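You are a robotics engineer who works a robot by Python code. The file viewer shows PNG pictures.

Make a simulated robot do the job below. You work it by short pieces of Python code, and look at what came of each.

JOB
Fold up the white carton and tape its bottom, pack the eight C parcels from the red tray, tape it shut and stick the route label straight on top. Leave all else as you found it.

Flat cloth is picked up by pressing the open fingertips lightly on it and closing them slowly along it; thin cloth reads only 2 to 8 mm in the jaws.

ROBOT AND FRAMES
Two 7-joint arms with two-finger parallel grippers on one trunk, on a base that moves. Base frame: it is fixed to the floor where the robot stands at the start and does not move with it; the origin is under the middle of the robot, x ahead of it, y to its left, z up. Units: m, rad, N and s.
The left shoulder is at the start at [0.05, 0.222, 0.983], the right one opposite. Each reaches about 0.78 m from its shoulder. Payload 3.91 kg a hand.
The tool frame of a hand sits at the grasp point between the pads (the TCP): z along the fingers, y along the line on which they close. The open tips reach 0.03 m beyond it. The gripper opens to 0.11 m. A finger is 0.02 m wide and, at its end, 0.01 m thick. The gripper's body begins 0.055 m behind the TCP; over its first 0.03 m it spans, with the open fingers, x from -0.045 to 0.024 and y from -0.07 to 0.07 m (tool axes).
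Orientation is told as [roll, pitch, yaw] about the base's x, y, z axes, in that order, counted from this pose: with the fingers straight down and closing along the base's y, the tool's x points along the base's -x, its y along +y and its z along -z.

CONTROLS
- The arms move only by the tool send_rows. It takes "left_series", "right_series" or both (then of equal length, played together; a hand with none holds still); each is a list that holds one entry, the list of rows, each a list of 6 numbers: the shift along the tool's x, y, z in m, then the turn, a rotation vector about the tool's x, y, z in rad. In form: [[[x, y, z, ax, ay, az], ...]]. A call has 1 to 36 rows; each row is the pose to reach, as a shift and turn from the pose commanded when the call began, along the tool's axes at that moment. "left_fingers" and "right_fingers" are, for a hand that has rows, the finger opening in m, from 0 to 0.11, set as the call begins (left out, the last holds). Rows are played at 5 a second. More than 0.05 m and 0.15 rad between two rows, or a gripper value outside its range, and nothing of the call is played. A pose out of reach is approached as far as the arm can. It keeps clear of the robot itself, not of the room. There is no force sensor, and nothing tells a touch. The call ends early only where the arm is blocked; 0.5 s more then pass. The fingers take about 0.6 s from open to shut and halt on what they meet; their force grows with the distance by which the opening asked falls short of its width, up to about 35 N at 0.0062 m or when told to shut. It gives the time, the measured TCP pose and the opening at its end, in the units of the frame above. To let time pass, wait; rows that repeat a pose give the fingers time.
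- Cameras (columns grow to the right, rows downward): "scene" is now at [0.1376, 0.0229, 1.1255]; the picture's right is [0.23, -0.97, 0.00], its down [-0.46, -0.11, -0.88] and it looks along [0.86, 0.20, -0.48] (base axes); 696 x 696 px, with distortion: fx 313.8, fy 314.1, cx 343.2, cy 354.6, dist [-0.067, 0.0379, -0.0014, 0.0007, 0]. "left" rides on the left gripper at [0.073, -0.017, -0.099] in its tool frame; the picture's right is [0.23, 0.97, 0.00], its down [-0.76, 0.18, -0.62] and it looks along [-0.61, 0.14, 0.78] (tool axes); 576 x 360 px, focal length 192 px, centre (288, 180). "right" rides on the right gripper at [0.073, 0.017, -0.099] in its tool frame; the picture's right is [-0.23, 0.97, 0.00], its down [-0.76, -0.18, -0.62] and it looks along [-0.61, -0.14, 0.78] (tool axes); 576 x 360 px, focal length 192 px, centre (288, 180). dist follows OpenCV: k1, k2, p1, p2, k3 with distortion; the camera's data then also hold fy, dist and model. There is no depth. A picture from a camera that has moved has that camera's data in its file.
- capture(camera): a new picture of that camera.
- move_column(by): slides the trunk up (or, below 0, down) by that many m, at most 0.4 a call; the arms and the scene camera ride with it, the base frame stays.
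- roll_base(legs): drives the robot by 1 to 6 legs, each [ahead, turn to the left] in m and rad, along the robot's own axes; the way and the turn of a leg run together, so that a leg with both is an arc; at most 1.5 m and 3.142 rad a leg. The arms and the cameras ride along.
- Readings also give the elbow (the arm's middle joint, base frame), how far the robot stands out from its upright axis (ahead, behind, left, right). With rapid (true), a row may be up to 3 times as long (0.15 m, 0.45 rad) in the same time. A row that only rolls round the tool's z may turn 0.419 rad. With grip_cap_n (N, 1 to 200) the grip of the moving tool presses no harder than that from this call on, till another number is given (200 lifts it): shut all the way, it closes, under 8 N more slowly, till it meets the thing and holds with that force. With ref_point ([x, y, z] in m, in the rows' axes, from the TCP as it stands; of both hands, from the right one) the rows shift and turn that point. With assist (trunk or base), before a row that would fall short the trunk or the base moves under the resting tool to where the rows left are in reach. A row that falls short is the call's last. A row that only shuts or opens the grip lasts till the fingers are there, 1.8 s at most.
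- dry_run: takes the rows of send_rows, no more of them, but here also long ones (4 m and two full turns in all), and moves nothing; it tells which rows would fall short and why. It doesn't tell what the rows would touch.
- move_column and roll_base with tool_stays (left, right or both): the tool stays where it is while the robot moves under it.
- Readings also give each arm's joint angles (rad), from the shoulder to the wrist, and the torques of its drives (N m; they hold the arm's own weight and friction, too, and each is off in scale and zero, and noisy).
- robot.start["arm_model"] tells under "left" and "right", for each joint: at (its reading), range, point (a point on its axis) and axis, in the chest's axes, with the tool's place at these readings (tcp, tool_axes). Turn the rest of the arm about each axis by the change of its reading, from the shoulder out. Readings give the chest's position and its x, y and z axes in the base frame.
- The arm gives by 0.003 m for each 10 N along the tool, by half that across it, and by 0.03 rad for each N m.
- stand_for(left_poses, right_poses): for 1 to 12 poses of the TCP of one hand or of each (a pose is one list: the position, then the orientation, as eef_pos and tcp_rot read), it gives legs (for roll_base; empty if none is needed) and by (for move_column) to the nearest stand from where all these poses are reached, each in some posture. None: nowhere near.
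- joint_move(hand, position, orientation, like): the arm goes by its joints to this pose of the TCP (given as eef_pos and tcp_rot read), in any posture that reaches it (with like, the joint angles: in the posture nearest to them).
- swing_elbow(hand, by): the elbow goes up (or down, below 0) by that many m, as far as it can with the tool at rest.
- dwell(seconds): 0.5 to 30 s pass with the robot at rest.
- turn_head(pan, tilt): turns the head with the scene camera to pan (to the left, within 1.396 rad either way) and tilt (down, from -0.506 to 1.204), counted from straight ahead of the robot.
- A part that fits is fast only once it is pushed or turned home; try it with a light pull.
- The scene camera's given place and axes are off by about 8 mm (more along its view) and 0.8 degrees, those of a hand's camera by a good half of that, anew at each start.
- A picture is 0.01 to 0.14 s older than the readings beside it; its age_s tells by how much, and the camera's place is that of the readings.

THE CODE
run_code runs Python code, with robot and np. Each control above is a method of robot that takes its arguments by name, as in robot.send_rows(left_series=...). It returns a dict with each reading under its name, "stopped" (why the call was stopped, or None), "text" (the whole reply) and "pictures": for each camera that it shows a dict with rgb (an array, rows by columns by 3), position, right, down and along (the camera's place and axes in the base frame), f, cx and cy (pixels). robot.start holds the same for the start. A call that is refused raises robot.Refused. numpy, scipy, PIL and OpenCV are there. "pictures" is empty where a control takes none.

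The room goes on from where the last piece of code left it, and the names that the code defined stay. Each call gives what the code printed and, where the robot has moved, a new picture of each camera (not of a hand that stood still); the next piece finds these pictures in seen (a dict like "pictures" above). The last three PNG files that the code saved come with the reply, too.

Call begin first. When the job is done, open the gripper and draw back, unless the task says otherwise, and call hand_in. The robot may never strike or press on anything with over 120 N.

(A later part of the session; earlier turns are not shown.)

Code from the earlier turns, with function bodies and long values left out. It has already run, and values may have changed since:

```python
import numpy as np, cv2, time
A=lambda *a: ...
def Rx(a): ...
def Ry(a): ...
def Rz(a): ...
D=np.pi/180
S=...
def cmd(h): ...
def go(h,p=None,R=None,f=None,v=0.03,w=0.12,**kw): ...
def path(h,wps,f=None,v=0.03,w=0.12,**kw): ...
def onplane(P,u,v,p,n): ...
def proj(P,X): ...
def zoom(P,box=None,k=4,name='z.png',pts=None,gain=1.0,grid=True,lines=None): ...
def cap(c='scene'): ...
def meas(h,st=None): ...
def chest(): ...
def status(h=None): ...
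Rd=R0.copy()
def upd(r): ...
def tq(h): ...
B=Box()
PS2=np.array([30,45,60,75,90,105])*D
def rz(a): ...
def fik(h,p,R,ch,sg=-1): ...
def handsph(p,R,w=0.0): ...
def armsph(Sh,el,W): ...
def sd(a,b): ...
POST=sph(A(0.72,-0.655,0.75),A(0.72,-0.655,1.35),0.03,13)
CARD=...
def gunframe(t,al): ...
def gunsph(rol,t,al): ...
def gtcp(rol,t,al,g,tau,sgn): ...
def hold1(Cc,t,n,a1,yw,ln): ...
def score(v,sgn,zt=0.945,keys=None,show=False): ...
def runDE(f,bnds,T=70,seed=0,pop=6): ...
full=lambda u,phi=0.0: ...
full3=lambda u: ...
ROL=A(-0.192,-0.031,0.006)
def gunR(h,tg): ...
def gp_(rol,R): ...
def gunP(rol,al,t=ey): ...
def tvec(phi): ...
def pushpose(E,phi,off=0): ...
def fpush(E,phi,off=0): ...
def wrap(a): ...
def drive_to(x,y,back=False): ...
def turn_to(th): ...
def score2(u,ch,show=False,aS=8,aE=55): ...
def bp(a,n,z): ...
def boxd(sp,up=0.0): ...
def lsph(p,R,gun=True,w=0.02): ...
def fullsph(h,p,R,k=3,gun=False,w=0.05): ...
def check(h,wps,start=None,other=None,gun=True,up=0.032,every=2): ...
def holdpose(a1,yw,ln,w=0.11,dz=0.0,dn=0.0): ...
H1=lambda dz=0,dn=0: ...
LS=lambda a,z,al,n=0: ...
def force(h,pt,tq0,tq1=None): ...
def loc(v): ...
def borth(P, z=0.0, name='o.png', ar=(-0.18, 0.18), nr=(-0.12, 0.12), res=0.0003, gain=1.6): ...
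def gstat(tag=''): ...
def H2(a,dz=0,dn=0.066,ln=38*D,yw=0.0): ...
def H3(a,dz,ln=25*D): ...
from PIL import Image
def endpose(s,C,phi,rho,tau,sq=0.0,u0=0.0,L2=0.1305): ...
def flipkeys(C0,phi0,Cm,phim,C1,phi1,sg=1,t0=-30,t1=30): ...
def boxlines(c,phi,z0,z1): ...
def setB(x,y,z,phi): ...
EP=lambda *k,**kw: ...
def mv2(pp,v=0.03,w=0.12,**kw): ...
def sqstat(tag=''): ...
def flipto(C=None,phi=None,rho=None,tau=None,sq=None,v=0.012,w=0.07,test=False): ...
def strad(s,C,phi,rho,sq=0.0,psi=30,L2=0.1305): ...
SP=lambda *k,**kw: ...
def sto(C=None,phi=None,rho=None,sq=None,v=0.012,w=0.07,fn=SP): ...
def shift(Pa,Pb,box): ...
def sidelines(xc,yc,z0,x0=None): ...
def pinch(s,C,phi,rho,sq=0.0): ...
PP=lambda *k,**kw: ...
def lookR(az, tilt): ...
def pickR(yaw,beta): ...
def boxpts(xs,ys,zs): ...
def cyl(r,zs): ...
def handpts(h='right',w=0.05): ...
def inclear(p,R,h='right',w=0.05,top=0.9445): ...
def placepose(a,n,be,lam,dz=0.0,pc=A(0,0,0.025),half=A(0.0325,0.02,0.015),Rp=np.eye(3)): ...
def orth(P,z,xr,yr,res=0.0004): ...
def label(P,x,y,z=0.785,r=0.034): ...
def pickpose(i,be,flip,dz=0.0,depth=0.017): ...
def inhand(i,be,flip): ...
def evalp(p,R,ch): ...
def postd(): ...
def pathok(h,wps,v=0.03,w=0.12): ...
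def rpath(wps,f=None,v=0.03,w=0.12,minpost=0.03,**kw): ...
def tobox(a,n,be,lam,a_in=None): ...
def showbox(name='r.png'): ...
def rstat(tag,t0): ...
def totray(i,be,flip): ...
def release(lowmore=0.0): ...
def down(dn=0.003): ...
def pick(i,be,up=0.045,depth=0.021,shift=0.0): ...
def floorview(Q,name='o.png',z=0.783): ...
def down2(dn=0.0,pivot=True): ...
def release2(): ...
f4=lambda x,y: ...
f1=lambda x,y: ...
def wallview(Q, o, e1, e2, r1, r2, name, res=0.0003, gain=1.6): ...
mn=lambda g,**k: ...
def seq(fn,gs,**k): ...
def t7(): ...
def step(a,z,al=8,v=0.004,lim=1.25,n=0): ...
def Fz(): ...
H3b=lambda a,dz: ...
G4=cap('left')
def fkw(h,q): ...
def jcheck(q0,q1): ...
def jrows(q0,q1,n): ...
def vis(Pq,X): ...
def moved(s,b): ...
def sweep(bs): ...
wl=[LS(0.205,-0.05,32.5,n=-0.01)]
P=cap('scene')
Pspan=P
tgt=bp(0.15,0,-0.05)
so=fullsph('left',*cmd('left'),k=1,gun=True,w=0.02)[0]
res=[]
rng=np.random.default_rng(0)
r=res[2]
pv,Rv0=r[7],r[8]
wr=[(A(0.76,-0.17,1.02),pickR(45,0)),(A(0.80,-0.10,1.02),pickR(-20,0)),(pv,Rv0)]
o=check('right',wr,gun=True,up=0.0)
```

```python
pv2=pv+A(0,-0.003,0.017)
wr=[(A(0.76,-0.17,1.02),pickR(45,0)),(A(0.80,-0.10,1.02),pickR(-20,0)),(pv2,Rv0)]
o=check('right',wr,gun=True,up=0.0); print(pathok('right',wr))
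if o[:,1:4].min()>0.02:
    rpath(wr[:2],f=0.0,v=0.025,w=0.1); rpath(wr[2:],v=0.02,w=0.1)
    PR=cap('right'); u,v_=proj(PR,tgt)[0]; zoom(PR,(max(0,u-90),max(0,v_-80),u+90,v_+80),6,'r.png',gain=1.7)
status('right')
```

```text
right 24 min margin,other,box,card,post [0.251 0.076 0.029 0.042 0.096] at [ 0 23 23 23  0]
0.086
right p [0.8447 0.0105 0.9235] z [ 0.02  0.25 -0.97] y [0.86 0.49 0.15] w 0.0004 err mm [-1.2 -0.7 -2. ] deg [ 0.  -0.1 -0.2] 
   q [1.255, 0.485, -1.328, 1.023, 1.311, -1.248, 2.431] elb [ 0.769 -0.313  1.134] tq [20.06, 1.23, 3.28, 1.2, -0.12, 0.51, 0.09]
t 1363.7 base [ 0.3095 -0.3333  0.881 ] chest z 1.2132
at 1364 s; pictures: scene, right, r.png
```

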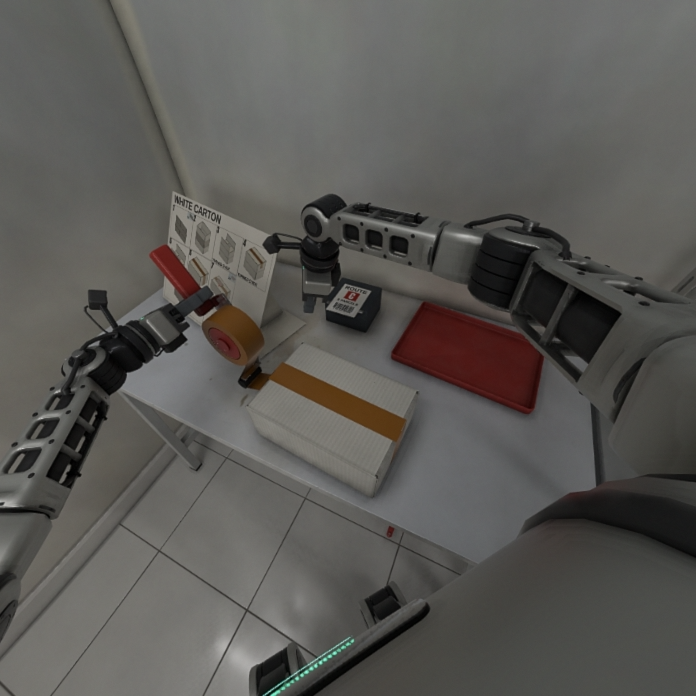

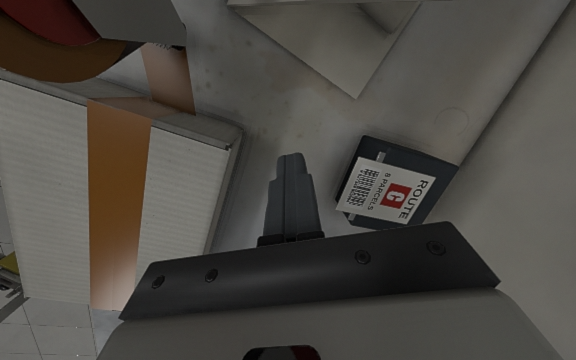

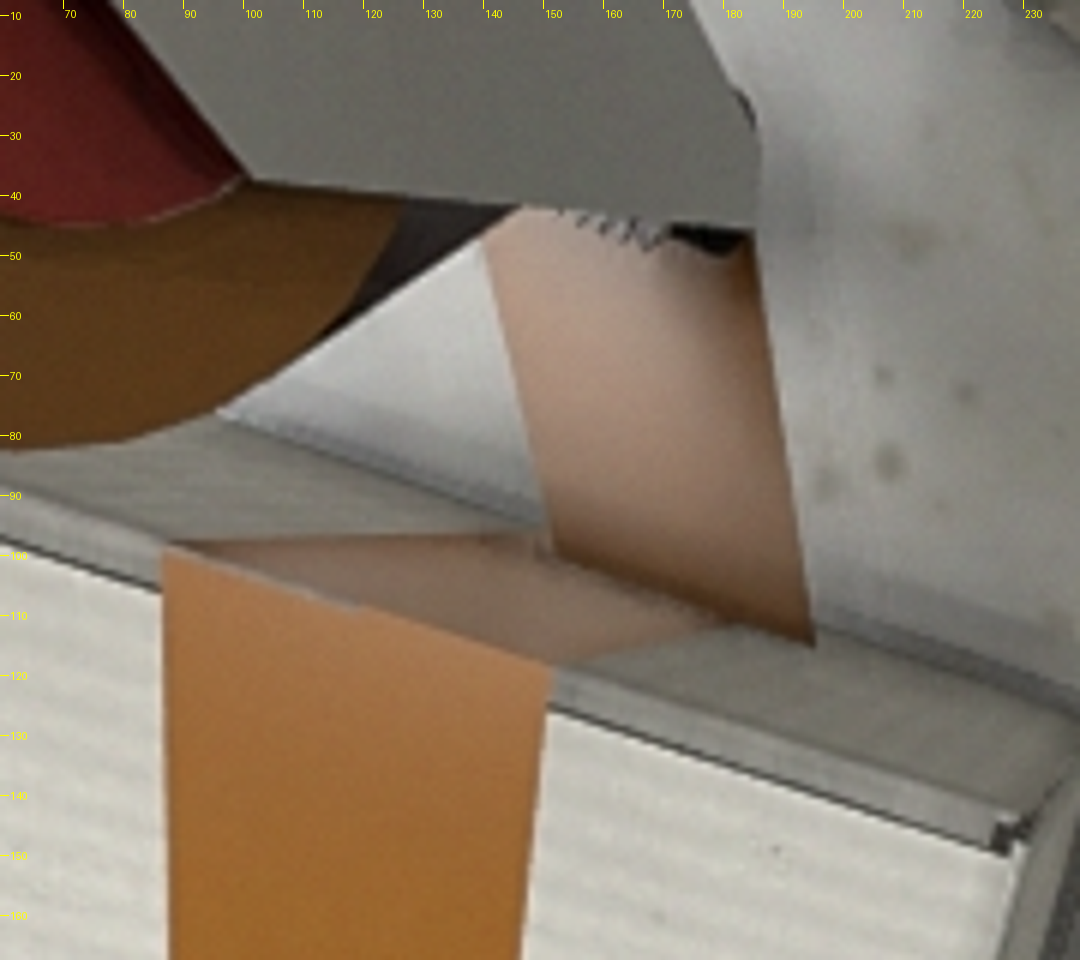

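```python
Pw=PR
print('cam',np.round(loc(np.array(Pw['position'])-B.c),3))
for nm,uv,nn in [('top corner far',(151.3,118.5),0.024),('top corner near',(86.3,98),-0.024),('root far',(195.3,115),0.024),('root near',(152,99.5),-0.024),('wall tape far low',(182,111.3),0.024),('wall tape near low',(150,96.3),-0.024),('span far roller',(184.7,47),0.013),('span near up',(139.7,47.5),-0.033),('blade far',(168,48.5),0.014),('box bottom far',(240,128),0.092)]:
    X=onplane(Pw,uv[0],uv[1],bp(0,nn,0),B.n); print(nm,np.round(loc(X-B.c),4))
gstat('now')
```

```text
cam [0.191 0.115 0.183]
top corner far [ 0.1321  0.024  -0.0078]
top corner near [ 0.1317 -0.024  -0.0047]
root far [ 0.1227  0.024  -0.1274]
root near [ 0.1274 -0.024  -0.1045]
wall tape far low [ 0.1328  0.024  -0.075 ]
wall tape near low [ 0.1316 -0.024  -0.099 ]
span far roller [ 0.2006  0.013  -0.0827]
span near up [ 0.1818 -0.033  -0.0863]
blade far [ 0.1921  0.014  -0.0439]
box bottom far [ 0.1319  0.092  -0.1054]
now rol [206.1 -10.2 -53.3] dev [ 1.1 -0.2 -3.3] F [ 0.7 -1.1 -2.5] t7 0.31 w 0.0218
at 1364 s; pictures: none, as the robot has not moved
```

```python
p,R=meas('left'); rol=p+R@ROL; h_=-R[:,0]; tg_=-R[:,1]
def ing(uv,dn):
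    X=onplane(Pw,uv[0],uv[1],rol+R[:,2]*dn,R[:,2]); d=X-rol; return np.round([d@h_,d@tg_],4),np.round(loc(X-B.c),4)
for dn in(0.028,0.034):
  for nm,uv in[('plate low corner',(185.7,46)),('plate',(186,31)),('plate',(174,7)),('plate hub corner',(101,37.5)),('roll edge',(80,81)),('roll edge',(112,64)),('roll edge',(126,42)),('core',(80,45))]:
    print(dn,nm,*ing(uv,dn))
print('blade',ing((168,48.5),0.024),ing((168,48.5),0.030),'roller',ing((179,50),0.025))
zoom(Pw,(130,10,210,70),12,'r.png',gain=2.2,pts=[rol+R[:,2]*0.025,rol+R[:,2]*0.025-0.012*h_-0.0255*tg_])
Image.fromarray(np.clip(G4['rgb']*1.5,0,255).astype('uint8')).save('l.png')
G6=cap('left'); Image.fromarray(np.clip(np.hstack([G4['rgb'][:260,200:400],G6['rgb'][:260,200:400]])*1.8,0,255).astype('uint8')).resize((1200,780),Image.BICUBIC).save('l.png')
```

```text
0.028 plate low corner [0.0185 0.0064] [ 0.2016  0.0178 -0.0724]
0.028 plate [0.0073 0.0146] [ 0.2144  0.0178 -0.0673]
0.028 plate [-0.0244  0.0065] [ 0.2245  0.0179 -0.0362]
0.028 plate hub corner [-0.0682 -0.0704] [0.183 0.018 0.042]
0.028 roll edge [-0.0669 -0.0984] [0.1586 0.018  0.0558]
0.028 roll edge [-0.0537 -0.0763] [0.1702 0.018  0.0328]
0.028 roll edge [-0.0518 -0.0574] [0.1852 0.018  0.0212]
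0.028 core [-0.0761 -0.0832] [0.1764 0.018  0.0554]
0.034 plate low corner [ 0.0055 -0.0026] [ 0.2009  0.0238 -0.0566]
0.034 plate [-0.005  0.005] [ 0.2129  0.0239 -0.0518]
0.034 plate [-0.0347 -0.0025] [ 0.2224  0.0239 -0.0226]
0.034 plate hub corner [-0.0759 -0.0747] [0.1835 0.024  0.0507]
0.034 roll edge [-0.0746 -0.1009] [0.1606 0.024  0.0637]
0.034 roll edge [-0.0622 -0.0802] [0.1714 0.024  0.0421]
0.034 roll edge [-0.0605 -0.0625] [0.1855 0.024  0.0312]
0.034 core [-0.0833 -0.0866] [0.1773 0.024  0.0633]
blade (array([-0.0002, -0.0166]), array([ 0.1921,  0.0138, -0.0442])) (array([-0.0116, -0.0239]), array([ 0.192 ,  0.0199, -0.0307])) roller (array([ 0.016 , -0.0028]), array([ 0.1951,  0.0148, -0.0654]))
at 1364 s; pictures: r.png, l.png
```

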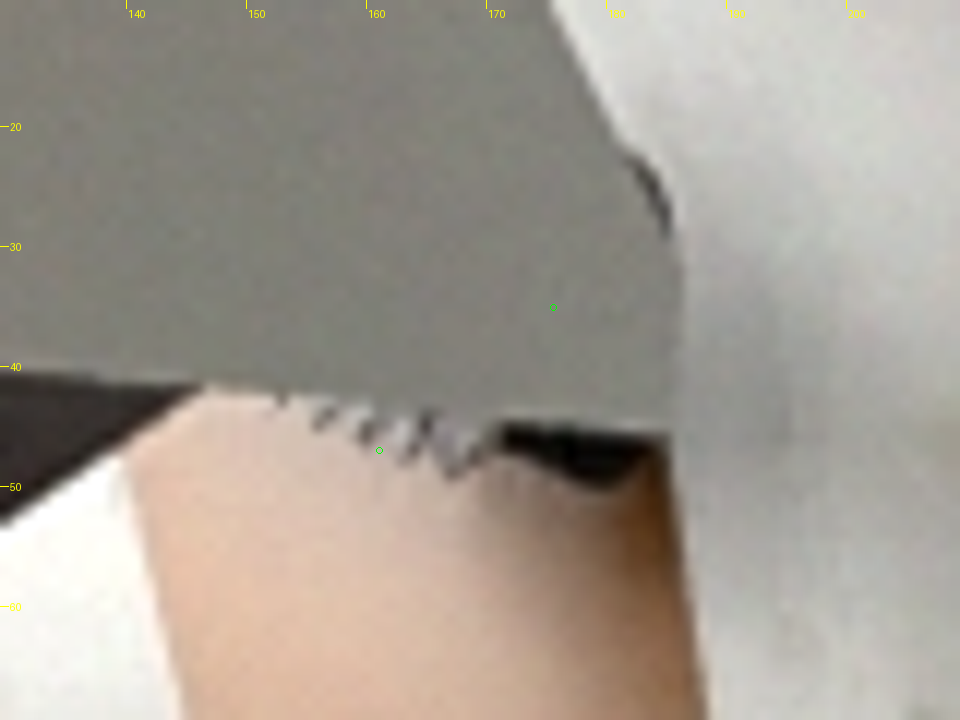

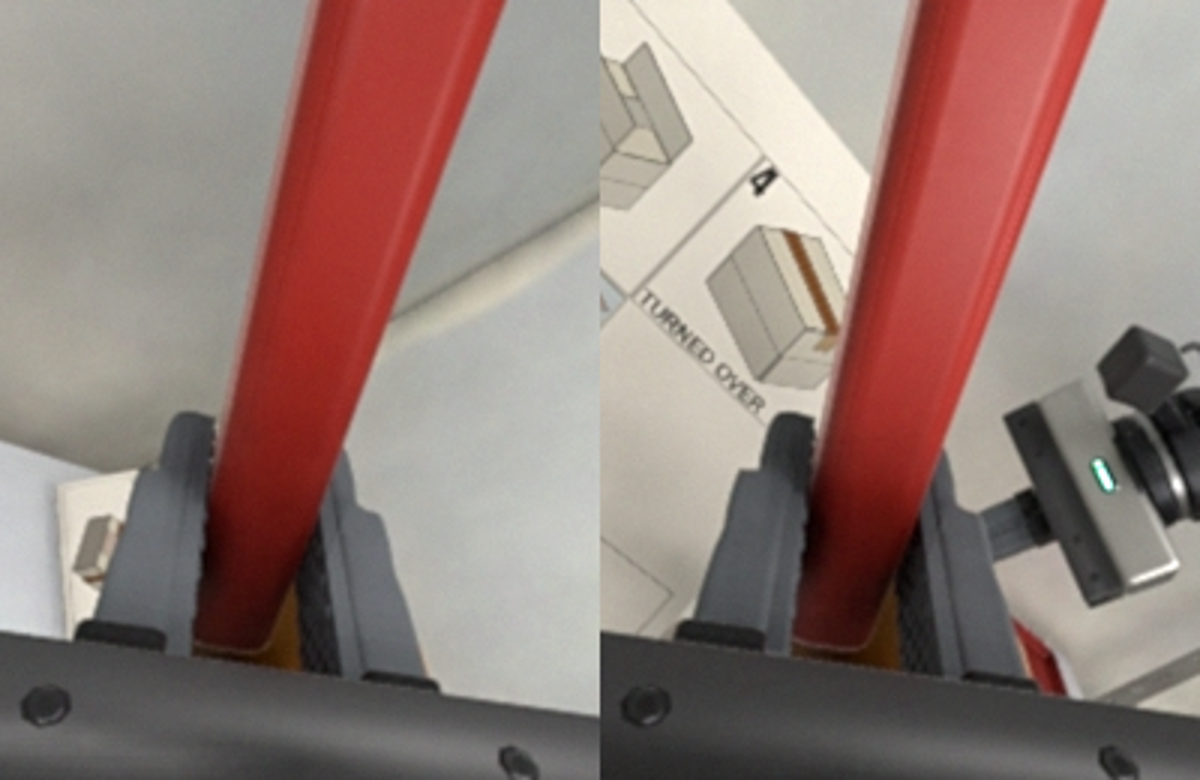

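```python
wr=[(A(0.80,-0.10,1.02),pickR(-20,0)),(A(0.76,-0.17,1.02),pickR(45,0)),H3b(-0.078,0.05),H3b(-0.075,0.008)]
o=check('right',wr,gun=True,up=0.0); print(pathok('right',wr))
if o[:,1].min()>0.02:
    rpath(wr[:2],v=0.025,w=0.1); rpath(wr[2:3],f=0.09,v=0.02); rpath(wr[3:],v=0.01); tr0=tq('right'); print(postd())
    for dz in(0.001,-0.002,-0.004,-0.006,-0.008,-0.0095):
        rpath([H3b(-0.075,dz)],v=0.003); p,R=meas('right'); tip=p+R@A(0.009,0,0.029); F=loc(force('right',tip,tr0)); print(dz,np.round(loc(tip-B.c),4),np.round(F,1))
        if F[2]>17: break
    PR=cap('right'); borth(PR,-0.0025,'o.png')
status()
```

```text
right 26 min margin,other,box,card,post [0.211 0.082 0.007 0.064 0.087] at [23  0 25  0 23]
0.055
0.121
0.001 [-0.0745 -0.0029 -0.0011] [ 0.5  0.  -0.7]
-0.002 [-0.0732 -0.0023 -0.0006] [-0.9  0.1  3.8]
-0.004 [-0.0732 -0.0023 -0.0007] [-0.5 -0.7  6.4]
-0.006 [-0.0732 -0.0022 -0.0008] [-0.6 -2.   8.9]
-0.008 [-0.0732 -0.0023 -0.0009] [-0.9  0.  13. ]
-0.0095 [-0.0732 -0.0022 -0.0009] [-3.7 -1.2 18.8]
left p [0.6957 0.1656 0.9839] z [ 1.   -0.09 -0.  ] y [-0.07 -0.84  0.53] w 0.0218 err mm [-1.7  0.1 -1.2] deg [0.3 0.1 0.1] 
   q [0.702, 0.187, -0.564, 1.012, -1.094, 0.616, -0.998] elb [0.261 0.03  1.   ] tq [15.49, -2.04, 4.5, 6.86, 1.38, 0.0, 0.28]
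right p [ 0.6794 -0.1878  0.8859] z [ 0.02  0.24 -0.97] y [-1.    0.09  0.  ] w 0.0896 err mm [-2.   2.   8.6] deg [-0.1  0.1 -0. ] 
   q [1.098, 1.061, -1.599, 2.203, 0.97, -1.161, 0.641] elb [ 0.797 -0.488  1.14 ] tq [3.59, 1.96, -0.03, -1.3, -0.49, 0.15, -0.12]
t 1374.0 base [ 0.3095 -0.3334  0.881 ] chest z 1.2131
at 1374 s; pictures: scene, right, o.png
```

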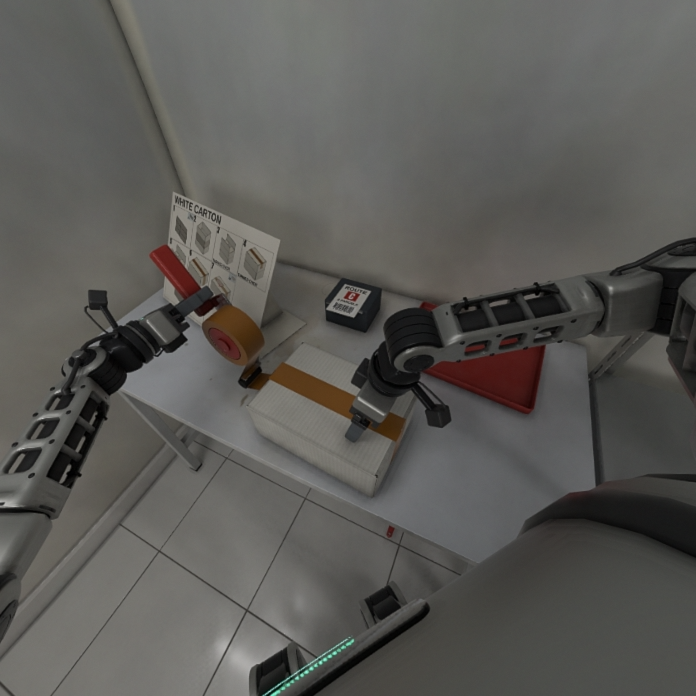

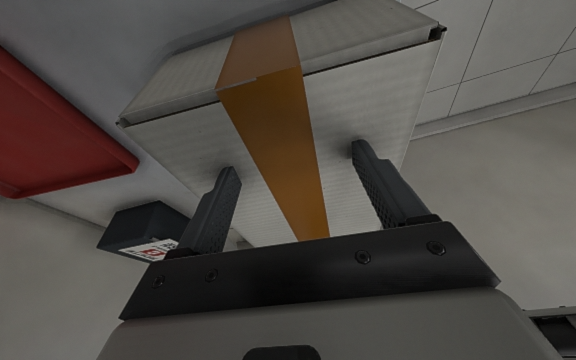

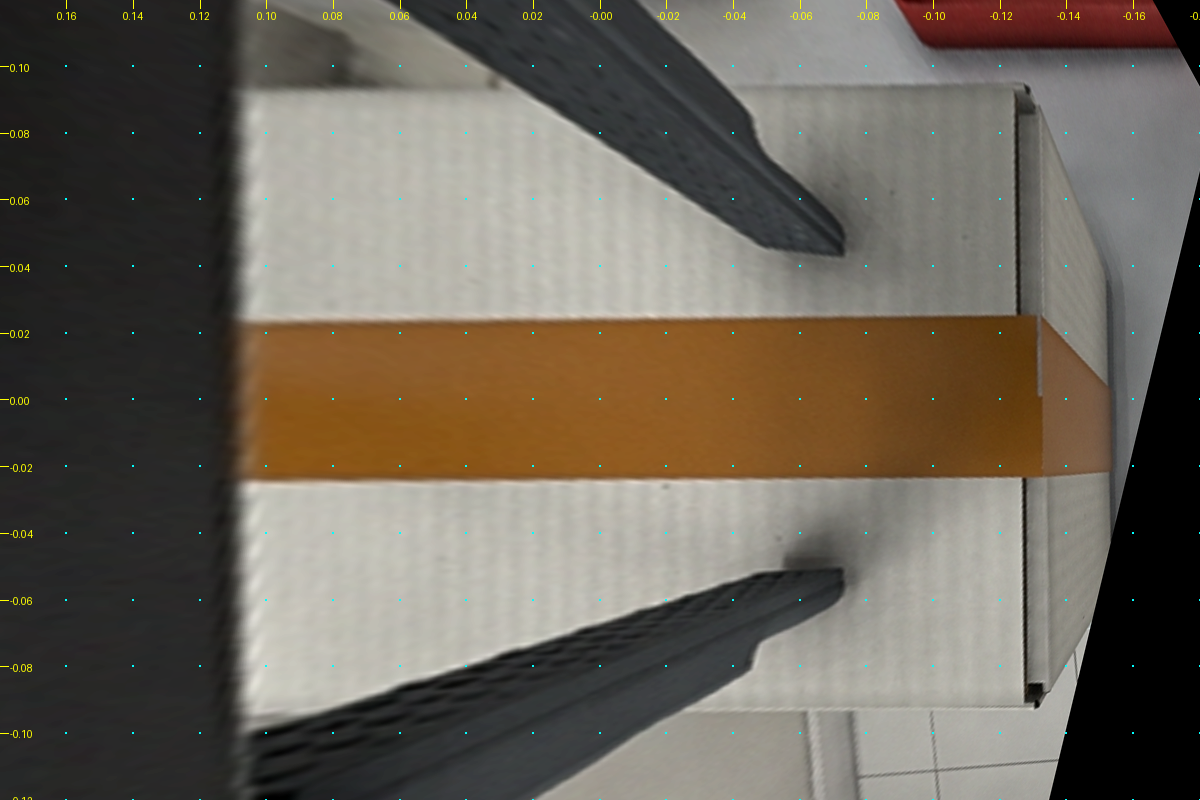

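```python
nn=-0.003
wl=[LS(0.19,-0.058,45,n=nn),LS(0.16,-0.064,52,n=nn)]; check('left',wl,gun=True,up=0.0)
path('left',wl,v=0.006,w=0.05); go('left',*LS(0.153,-0.064,52,n=nn),v=0.003); tl0=tq('left'); gstat('free')
for a in(0.149,0.146,0.144): step(a,-0.064,52,v=0.003,n=nn)
step(0.144,-0.059,52,v=0.003,n=nn); step(0.144,-0.058,47,v=0.003,n=nn)
for al in(44,42,40,38,36,34,32):
    go('left',*LS(0.144,-0.058,al,n=nn),v=0.004,w=0.04); gstat(al)
    p,R=meas('left'); c=loc(p+R@A(-0.088,0.029,0.004)-B.c); print('     roll-corner %.4f'%np.hypot(c[0]-0.136,c[2]))
    if abs(t7())>1.3: break
P1=cap('scene'); zoom(P1,(200,310,320,420),8,'z0.png',gain=1.4)
```

```text
left 4 min margin,other,box,card,post [-0.15   0.199  0.017  0.042  0.657] at [1 3 3 1 3]
free rol [152.   -5.  -65.7] dev [-1.  -2.  -1.7] F [ 0.  0. -0.] t7 0.00 w 0.0218
0.1490 -0.0640 52 rol [149.3  -3.3 -65.5] dev [ 0.3 -0.3 -1.5] F [ 0.1  0.3 -0.1] t7 0.02 w 0.0218
0.1460 -0.0640 52 rol [146.6  -1.8 -66.8] dev [ 0.6  1.2 -2.8] F [ 1.8  0.3 -0.4] t7 0.31 w 0.0218
0.1440 -0.0640 52 rol [146.1  -2.8 -67.1] dev [ 2.1  0.2 -3.1] F [ 3.5 -0.5 -0. ] t7 0.50 w 0.0218
0.1440 -0.0590 52 rol [146.7  -1.8 -62.9] dev [ 2.7  1.2 -3.9] F [ 3.2  0.5 -0.8] t7 0.59 w 0.0218
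0.1440 -0.0580 47 rol [147.   -3.3 -61.5] dev [ 3.  -0.3 -3.5] F [ 3.1 -0.3 -0. ] t7 0.50 w 0.0218
44 rol [145.3  -2.8 -62.1] dev [ 1.3  0.2 -4.1] F [ 3.2 -0.6  0.2] t7 0.52 w 0.0218
     roll-corner 0.0660
42 rol [146.6  -2.1 -60.7] dev [ 2.6  0.9 -2.7] F [ 2.6  0.3 -0.7] t7 0.51 w 0.0218
     roll-corner 0.0663
40 rol [146.9  -2.3 -61.3] dev [ 2.9  0.7 -3.3] F [ 3.6 -0.5  2. ] t7 0.39 w 0.0218
     roll-corner 0.0649
38 rol [149.7  -2.  -60.4] dev [ 5.7  1.  -2.4] F [ 4.5 -1.2  3.5] t7 0.45 w 0.0218
     roll-corner 0.0653
36 rol [150.3  -3.3 -60.2] dev [ 6.3 -0.3 -2.2] F [ 6.1 -1.5  4.7] t7 0.68 w 0.0218
     roll-corner 0.0642
34 rol [153.1  -2.7 -59.1] dev [ 9.1  0.3 -1.1] F [ 7.8 -1.8  7.1] t7 0.87 w 0.0218
     roll-corner 0.0648
32 rol [153.6  -2.6 -57.8] dev [9.6 0.4 0.2] F [ 7.6 -2.3  8.7] t7 0.80 w 0.0219
     roll-corner 0.0650
at 1389 s; pictures: scene, left, z0.png
```

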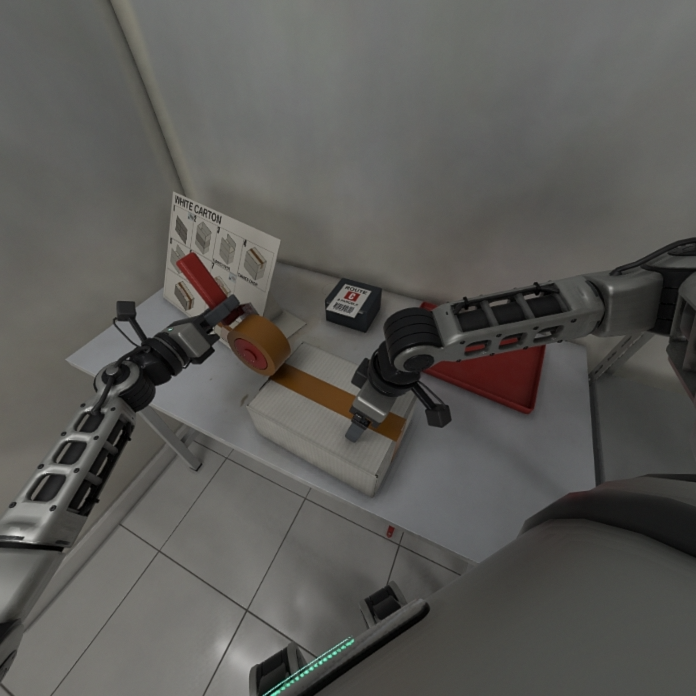

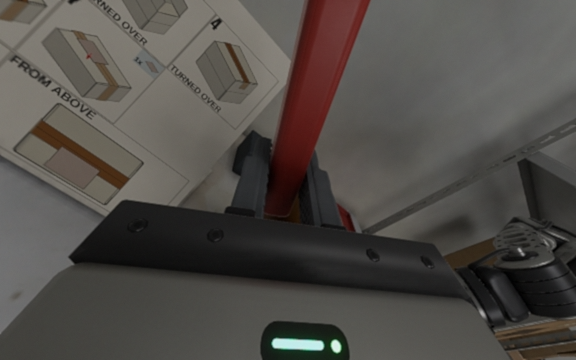

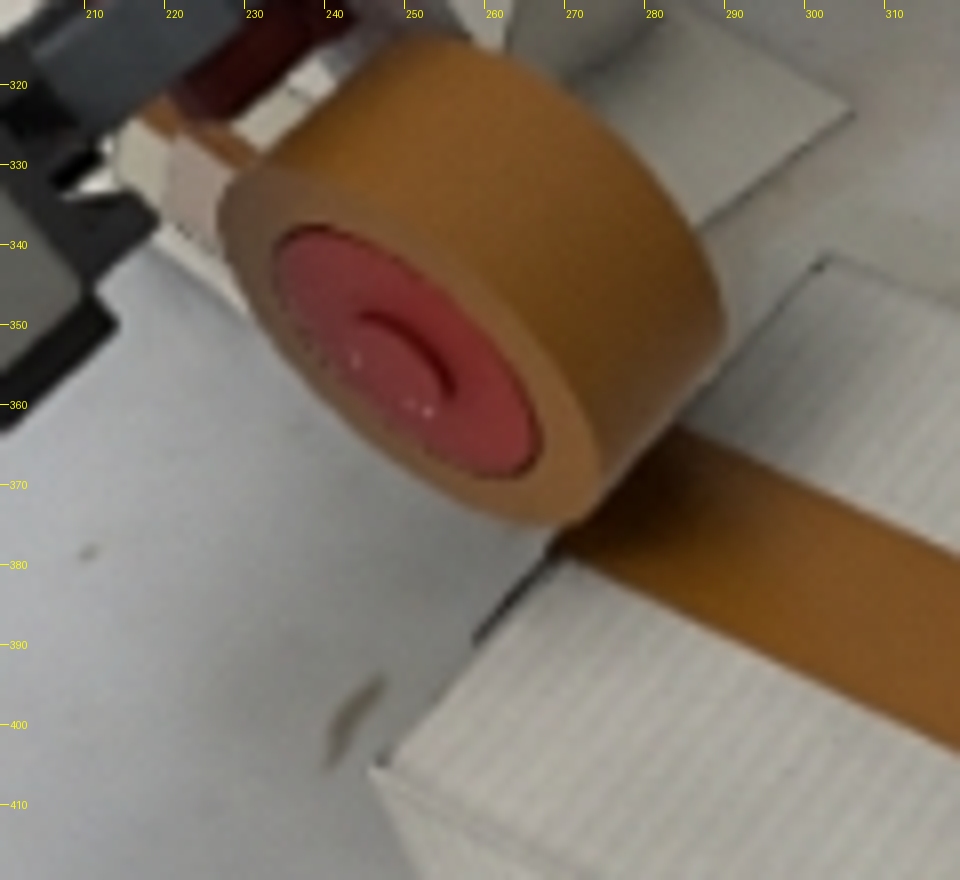

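```python
go('left',*LS(0.156,-0.058,32,n=nn),v=0.004); gstat('off'); go('left',*LS(0.195,-0.056,32,n=nn),v=0.005); gstat('off')
P=cap('scene'); zoom(P,(200,310,320,420),8,'z.png',gain=1.4)
```

```text
off rol [155.8  -3.1 -60.1] dev [-0.2 -0.1 -2.1] F [-1.1  0.6 -1. ] t7 -0.06 w 0.0218
off rol [194.   -3.  -58.3] dev [-1.  -0.  -2.3] F [-0.8  0.7 -0.8] t7 -0.06 w 0.0218
at 1393 s; pictures: scene, left, z.png
```

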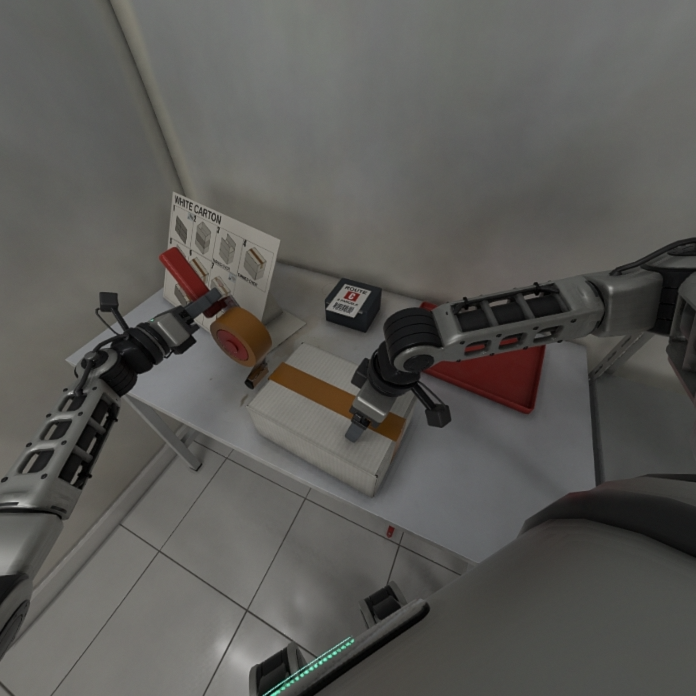

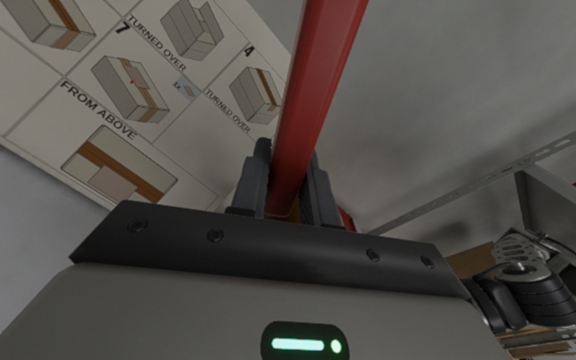

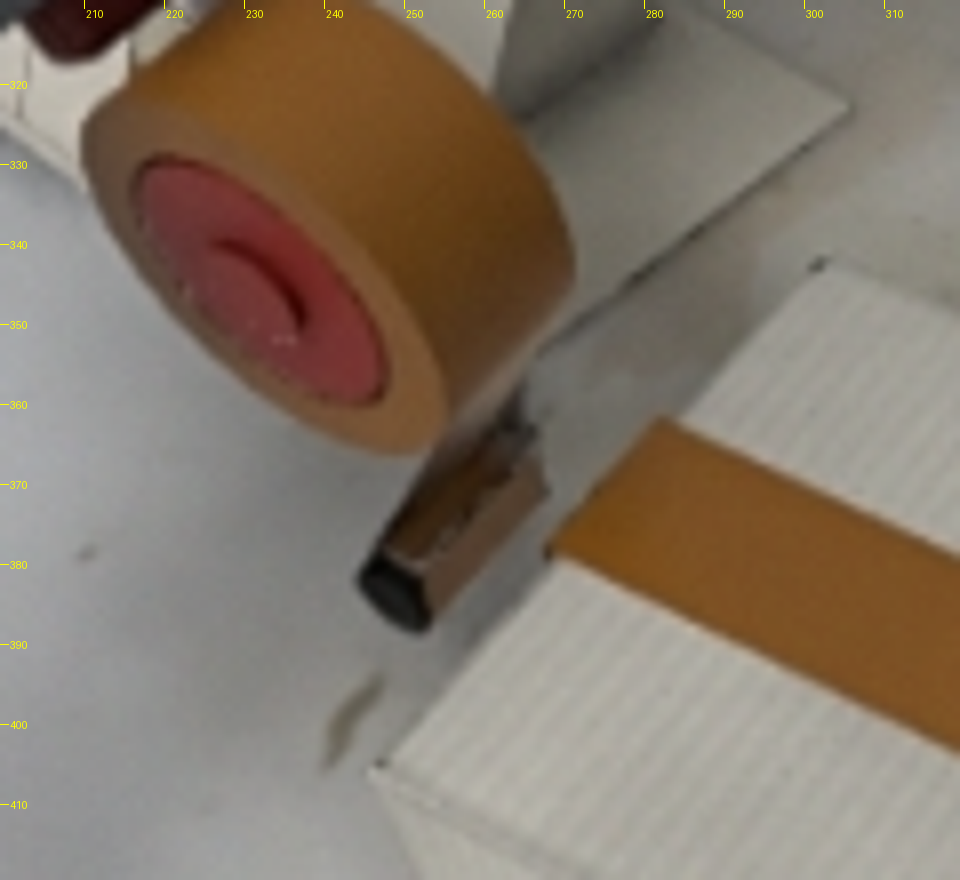

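```python
rpath([H3b(-0.075,0.004)],v=0.004); rpath([H3b(-0.07,0.06)],v=0.015)
wl=[LS(0.205,-0.03,32,n=-0.01),LS(0.21,0.06,35,n=-0.06)]; o=check('left',wl,gun=True,up=0.0)
path('left',wl,v=0.015); 
pv3=pv2+A(0,0.012,0.0)
wr=[(A(0.76,-0.17,1.02),pickR(45,0)),(A(0.80,-0.10,1.02),pickR(-20,0)),(pv3,Rv0)]
o=check('right',wr,gun=True,up=0.0); print(pathok('right',wr))
if o[:,1:4].min()>0.02:
    rpath(wr[:2],f=0.0,v=0.025,w=0.1); rpath(wr[2:],v=0.02,w=0.1)
    PR=cap('right'); u,v_=proj(PR,tgt)[0]; zoom(PR,(max(0,u-110),max(0,v_-60),u+110,v_+80),5,'r.png',gain=1.7)
status()
```

```text
left 5 min margin,other,box,card,post [-0.241  0.202  0.059  0.064  0.662] at [2 1 0 0 0]
right 24 min margin,other,box,card,post [0.26  0.076 0.029 0.032 0.095] at [ 0 21 23 23  0]
0.084
left p [0.6493 0.1843 1.0894] z [ 1.   -0.09 -0.  ] y [-0.07 -0.82  0.57] w 0.0218 err mm [ 0.6  1.6 -2.2] deg [-0.   0.1  0.2] 
   q [0.803, 0.482, -0.689, 1.391, -1.204, 0.515, -0.463] elb [0.2   0.084 1.036] tq [14.91, -0.13, 7.33, 5.11, 1.17, -0.75, 0.25]
right p [0.8458 0.0246 0.9223] z [ 0.02  0.25 -0.97] y [0.86 0.49 0.14] w 0.0 err mm [-0.1  1.4 -3.2] deg [-0.2  0.  -0. ] 
   q [1.276, 0.428, -1.349, 0.927, 1.335, -1.236, 2.395] elb [ 0.762 -0.298  1.135] tq [20.73, 0.93, 2.97, 0.97, -0.11, 0.51, 0.07]
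t 1404.2 base [ 0.3095 -0.3333  0.881 ] chest z 1.2117
at 1404 s; pictures: scene, right, left, r.png
```

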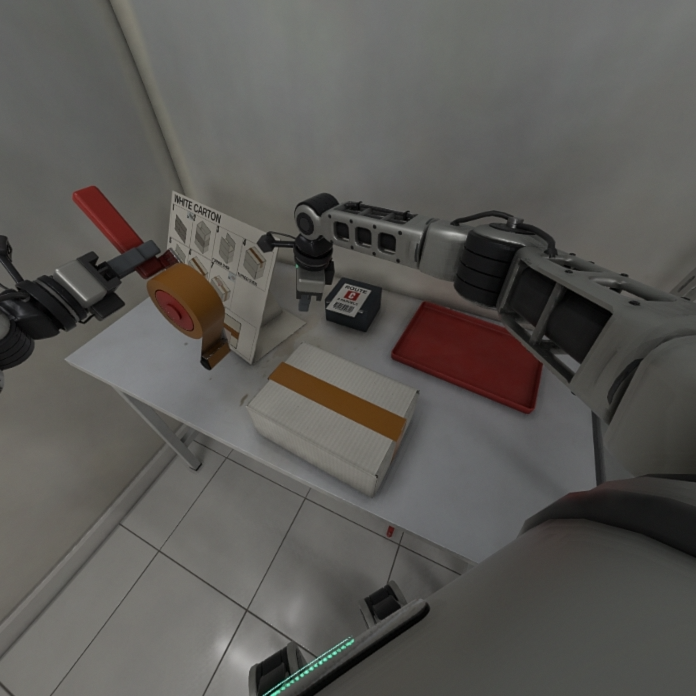

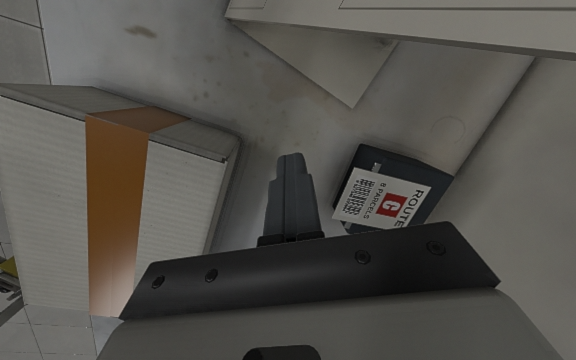

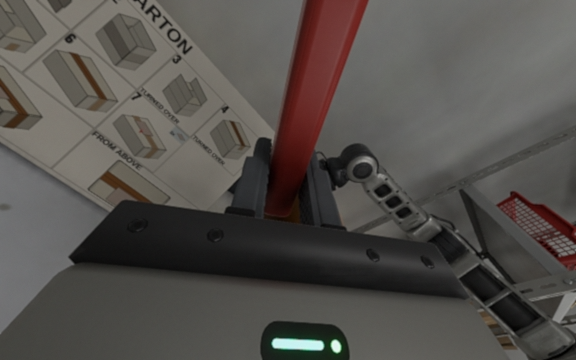

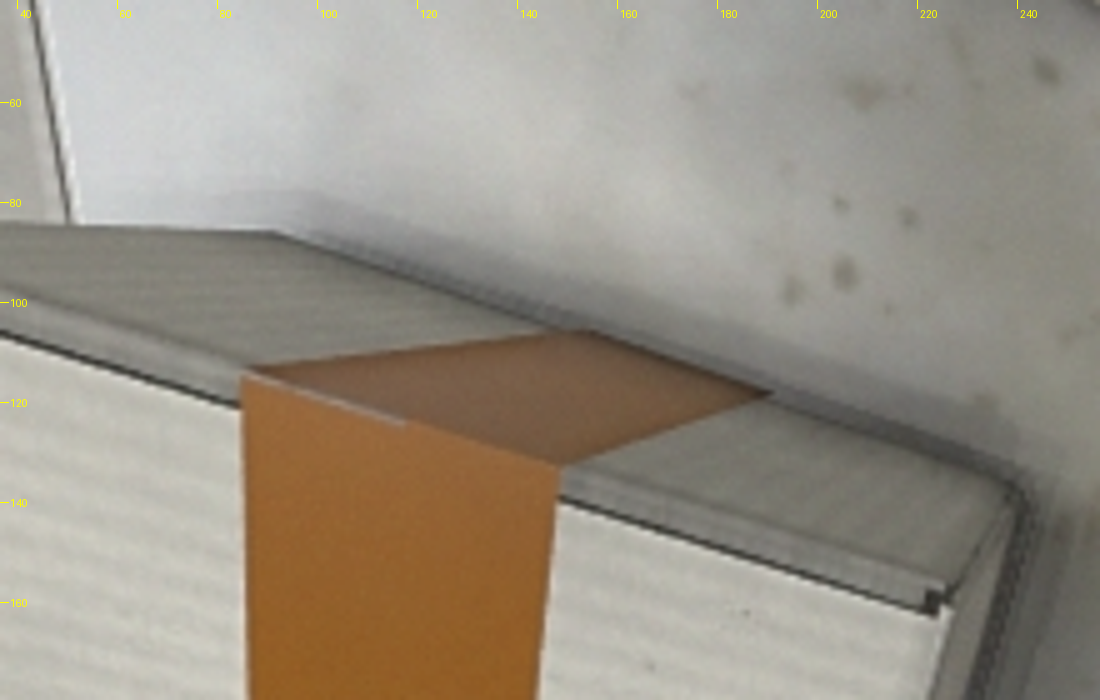

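```python
wr=[(A(0.82,-0.05,1.0),Rv0),(A(0.80,-0.12,1.03),pickR(0,0)),(A(0.76,-0.09,1.05),pickR(55,15))]
o=check('right',wr,gun=True,up=0.0)
if o[:,1:4].min()>0.02: rpath(wr,f=0.0,v=0.025,w=0.1)
PS_old=PS2.copy(); PS2=np.arange(10,111,2.5)*D
p,R=cmd('left')
for dp in (A(0,0,0),A(-0.05,0,0.02),A(-0.1,0.02,0.02)):
  for yaw in(-10,0,10,20,30):
    R2=Rz(yaw*D)@R; q,m,el,Sh=fik('left',p+dp,R2,chest()); k=np.abs(q[:,5]).argmin()
    print(dp,yaw,'min q6 %.3f at %.0f'%(q[k,5],PS2[k]/D),np.round(q[max(k-4,0)],2),np.round(q[min(k+6,len(q)-1)],2))
PS2=PS_old; status('left')
```

```text
right 22 min margin,other,box,card,post [0.357 0.082 0.048 0.056 0.152] at [ 3  0  0  0 12]
[0. 0. 0.] -10 min q6 -0.579 at 85 [ 1.14  0.61 -1.24  1.21  2.87 -0.59  2.08] [ 1.43  0.62 -1.77  1.21 -2.69 -0.61  1.64]
[0. 0. 0.] 0 min q6 -0.292 at 80 [ 1.03  0.64 -1.13  1.39  2.66 -0.32  2.23] [ 1.38  0.68 -1.68  1.39 -2.45 -0.35  1.35]
[0. 0. 0.] 10 min q6 -0.021 at 72 [ 0.91  0.61 -0.99  1.52  1.63 -0.14 -3.13] [ 1.26  0.71 -1.53  1.52 -1.59 -0.17  0.4 ]
[0. 0. 0.] 20 min q6 -0.240 at 63 [ 0.77  0.53 -0.83  1.62  0.39 -0.27 -2.04] [ 1.11  0.68 -1.33  1.62 -0.51 -0.29 -0.81]
[0. 0. 0.] 30 min q6 -0.458 at 42 [ 0.59  0.31 -0.57  1.68  0.15 -0.47 -2.13] [ 0.83  0.54 -0.97  1.68 -0.22 -0.48 -1.39]
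[-0.05  0.    0.02] -10 min q6 -0.558 at 85 [ 1.09  0.78 -1.16  1.41  2.8  -0.58  2.18] [ 1.48  0.81 -1.78  1.41 -2.72 -0.59  1.66]
[-0.05  0.    0.02] 0 min q6 -0.279 at 82 [ 1.    0.81 -1.09  1.57  2.62 -0.31  2.33] [ 1.45  0.86 -1.74  1.57 -2.41 -0.35  1.34]
[-0.05  0.    0.02] 10 min q6 -0.000 at 78 [ 0.89  0.79 -0.97  1.7   1.55 -0.13 -2.95] [ 1.35  0.88 -1.62  1.7  -1.51 -0.2   0.38]
[-0.05  0.    0.02] 20 min q6 -0.264 at 70 [ 0.76  0.72 -0.85  1.81  0.35 -0.29 -1.87] [ 1.2   0.87 -1.44  1.81 -0.55 -0.33 -0.66]
[-0.05  0.    0.02] 30 min q6 -0.508 at 52 [ 0.57  0.52 -0.6   1.87  0.16 -0.52 -1.96] [ 0.89  0.75 -1.06  1.87 -0.21 -0.53 -1.24]
[-0.1   0.02  0.02] -10 min q6 -0.653 at 88 [ 1.05  0.91 -1.13  1.45  2.86 -0.67  2.14] [ 1.52  0.93 -1.84  1.45 -2.73 -0.69  1.67]
[-0.1   0.02  0.02] 0 min q6 -0.380 at 85 [ 0.93  0.94 -1.03  1.61  2.74 -0.4   2.23] [ 1.48  1.   -1.79  1.61 -2.52 -0.44  1.44]
[-0.1   0.02  0.02] 10 min q6 -0.107 at 80 [ 0.79  0.93 -0.88  1.75  2.16 -0.18  2.75] [ 1.36  1.03 -1.65  1.75 -1.96 -0.24  0.84]
[-0.1   0.02  0.02] 20 min q6 -0.164 at 72 [ 0.65  0.86 -0.73  1.86  0.67 -0.22 -2.15] [ 1.17  1.03 -1.42  1.86 -0.77 -0.25 -0.42]
[-0.1   0.02  0.02] 30 min q6 -0.424 at 63 [ 0.53  0.73 -0.59  1.95  0.21 -0.44 -1.85] [ 0.94  0.96 -1.16  1.95 -0.33 -0.46 -1.  ]
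left p [0.6494 0.1842 1.0894] z [ 1.   -0.09 -0.  ] y [-0.07 -0.82  0.57] w 0.0218 err mm [ 0.6  1.5 -2.2] deg [-0.   0.1  0.2] 
   q [0.791, 0.473, -0.681, 1.382, -1.197, 0.52, -0.483] elb [0.202 0.079 1.039] tq [15.43, 0.74, 7.07, 5.35, 1.14, -0.76, 0.3]
t 1409.8 base [ 0.3095 -0.3333  0.881 ] chest z 1.2165
at 1410 s; pictures: scene, right
```

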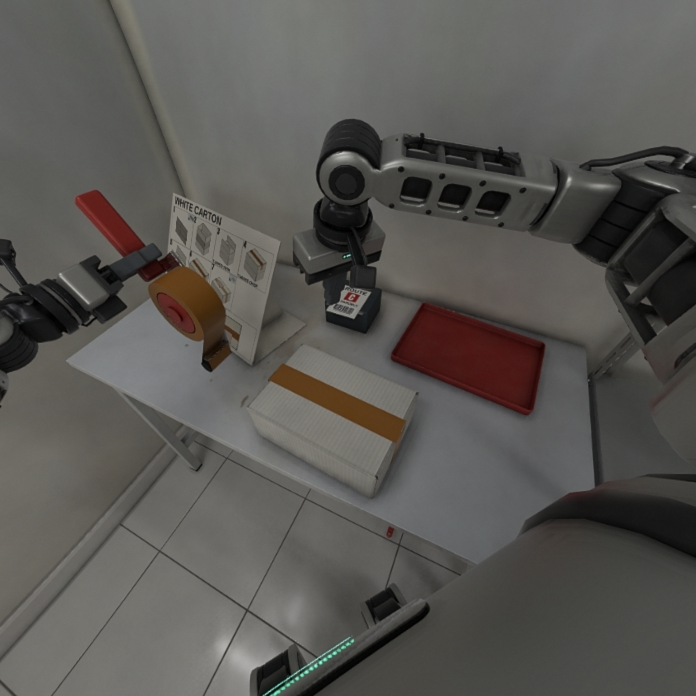

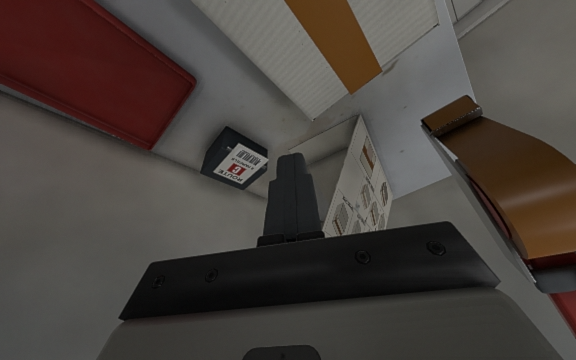

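```python
p,R=cmd('left'); wl=[(p+A(-0.05,0,0.02),Rz(10*D)@R)]
o=check('left',wl,gun=True,up=0.0)
path('left',wl,v=0.02,w=0.06); status('left')
r=robot.swing_elbow(hand='left',by=0.17); upd(r); status('left')
```

```text
left 2 min margin,other,box,card,post [-0.002  0.113  0.093  0.155  0.683] at [1 0 0 0 0]
left p [0.5982 0.1827 1.1096] z [ 1.    0.08 -0.  ] y [ 0.07 -0.82  0.57] w 0.0218 err mm [-0.5  0.  -2. ] deg [ 0.2  0.2 -0.3] 
   q [0.824, 0.761, -0.881, 1.698, -1.571, 0.192, 0.112] elb [0.129 0.103 1.072] tq [13.15, 1.25, 8.96, 3.63, 0.59, -1.48, 0.24]
t 1410.9 base [ 0.3095 -0.3333  0.881 ] chest z 1.2171
left p [0.5989 0.1839 1.1103] z [ 1.    0.09 -0.  ] y [ 0.07 -0.82  0.57] w 0.0218 err mm [ 0.2  1.2 -1.3] deg [0.1 0.1 0.1] 
   q [1.052, 0.85, -1.215, 1.703, -1.141, 0.0, -0.157] elb [0.126 0.122 1.115] tq [14.08, 1.64, 9.28, 2.72, 0.34, -1.16, 0.32]
t 1413.0 base [ 0.3095 -0.3333  0.881 ] chest z 1.2153
at 1413 s; pictures: scene, left
```

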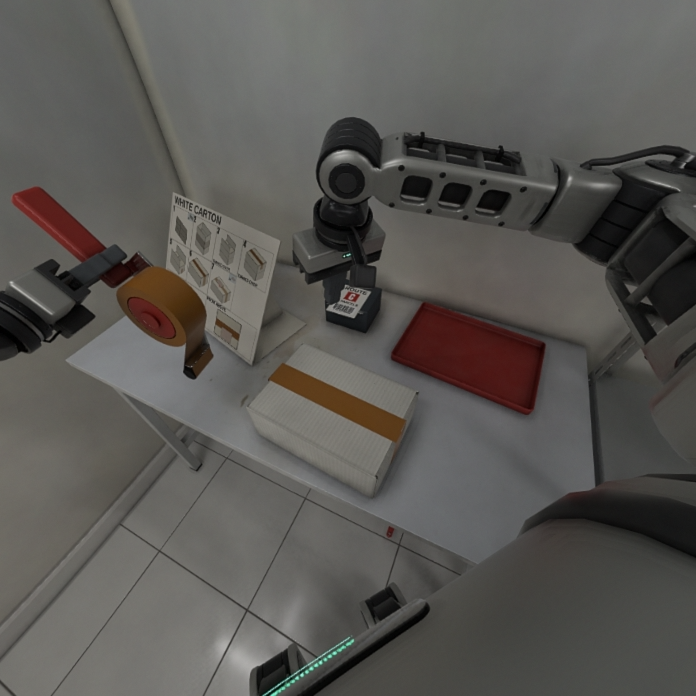

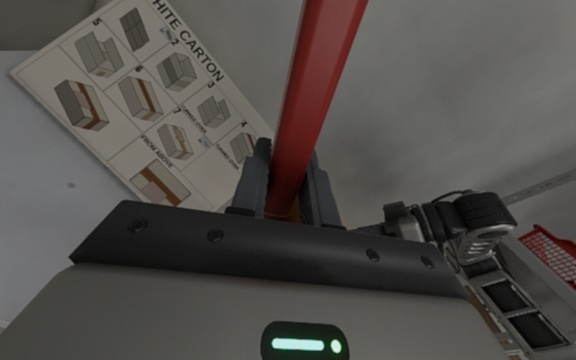

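```python
q0=np.array(S.last['left_joint angles']); q1=q0.copy(); q1[5]=-0.3
jcheck(q0,q1)
p0,R0_=fkw('left',q0); p1,R1=fkw('left',q1); pc,Rc=cmd('left')
wl=[(pc+p1-p0,R1@R0_.T@Rc)]; check('left',wl,gun=True,up=0.0)
path('left',wl,v=0.02,w=0.08); status('left')
if S.last['left_joint angles'][5]<-0.05:
    r=robot.swing_elbow(hand='left',by=0.09); upd(r); status('left')
```

```text
end [0.588 0.222 1.149] dev 0.002 sink 0.000 body 0.29 other 0.14 card 0.15 low 0.92
left 3 min margin,other,box,card,post [0.796 0.136 0.121 0.156 0.7  ] at [1 0 0 2 0]
left p [0.5863 0.2219 1.1491] z [0.93 0.29 0.21] y [ 0.12 -0.81  0.58] w 0.0218 err mm [-0.7  1.2 -2.9] deg [0.1 0.4 0.2] 
   q [1.021, 0.845, -1.171, 1.703, -1.133, -0.276, -0.188] elb [0.123 0.119 1.113] tq [14.59, 1.43, 9.14, 3.16, 0.09, -1.13, 0.3]
t 1414.4 base [ 0.3095 -0.3333  0.881 ] chest z 1.2153
left p [0.5864 0.2218 1.149 ] z [0.94 0.29 0.21] y [ 0.12 -0.81  0.58] w 0.0218 err mm [-0.7  1.  -3. ] deg [0.  0.3 0.1] 
   q [1.489, 0.866, -1.822, 1.7, -1.168, -0.578, 0.143] elb [0.132 0.14  1.198] tq [14.26, 0.01, 9.91, 0.46, -0.04, -1.46, 0.27]
t 1415.9 base [ 0.3095 -0.3334  0.881 ] chest z 1.2207
at 1416 s; pictures: scene, left
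```

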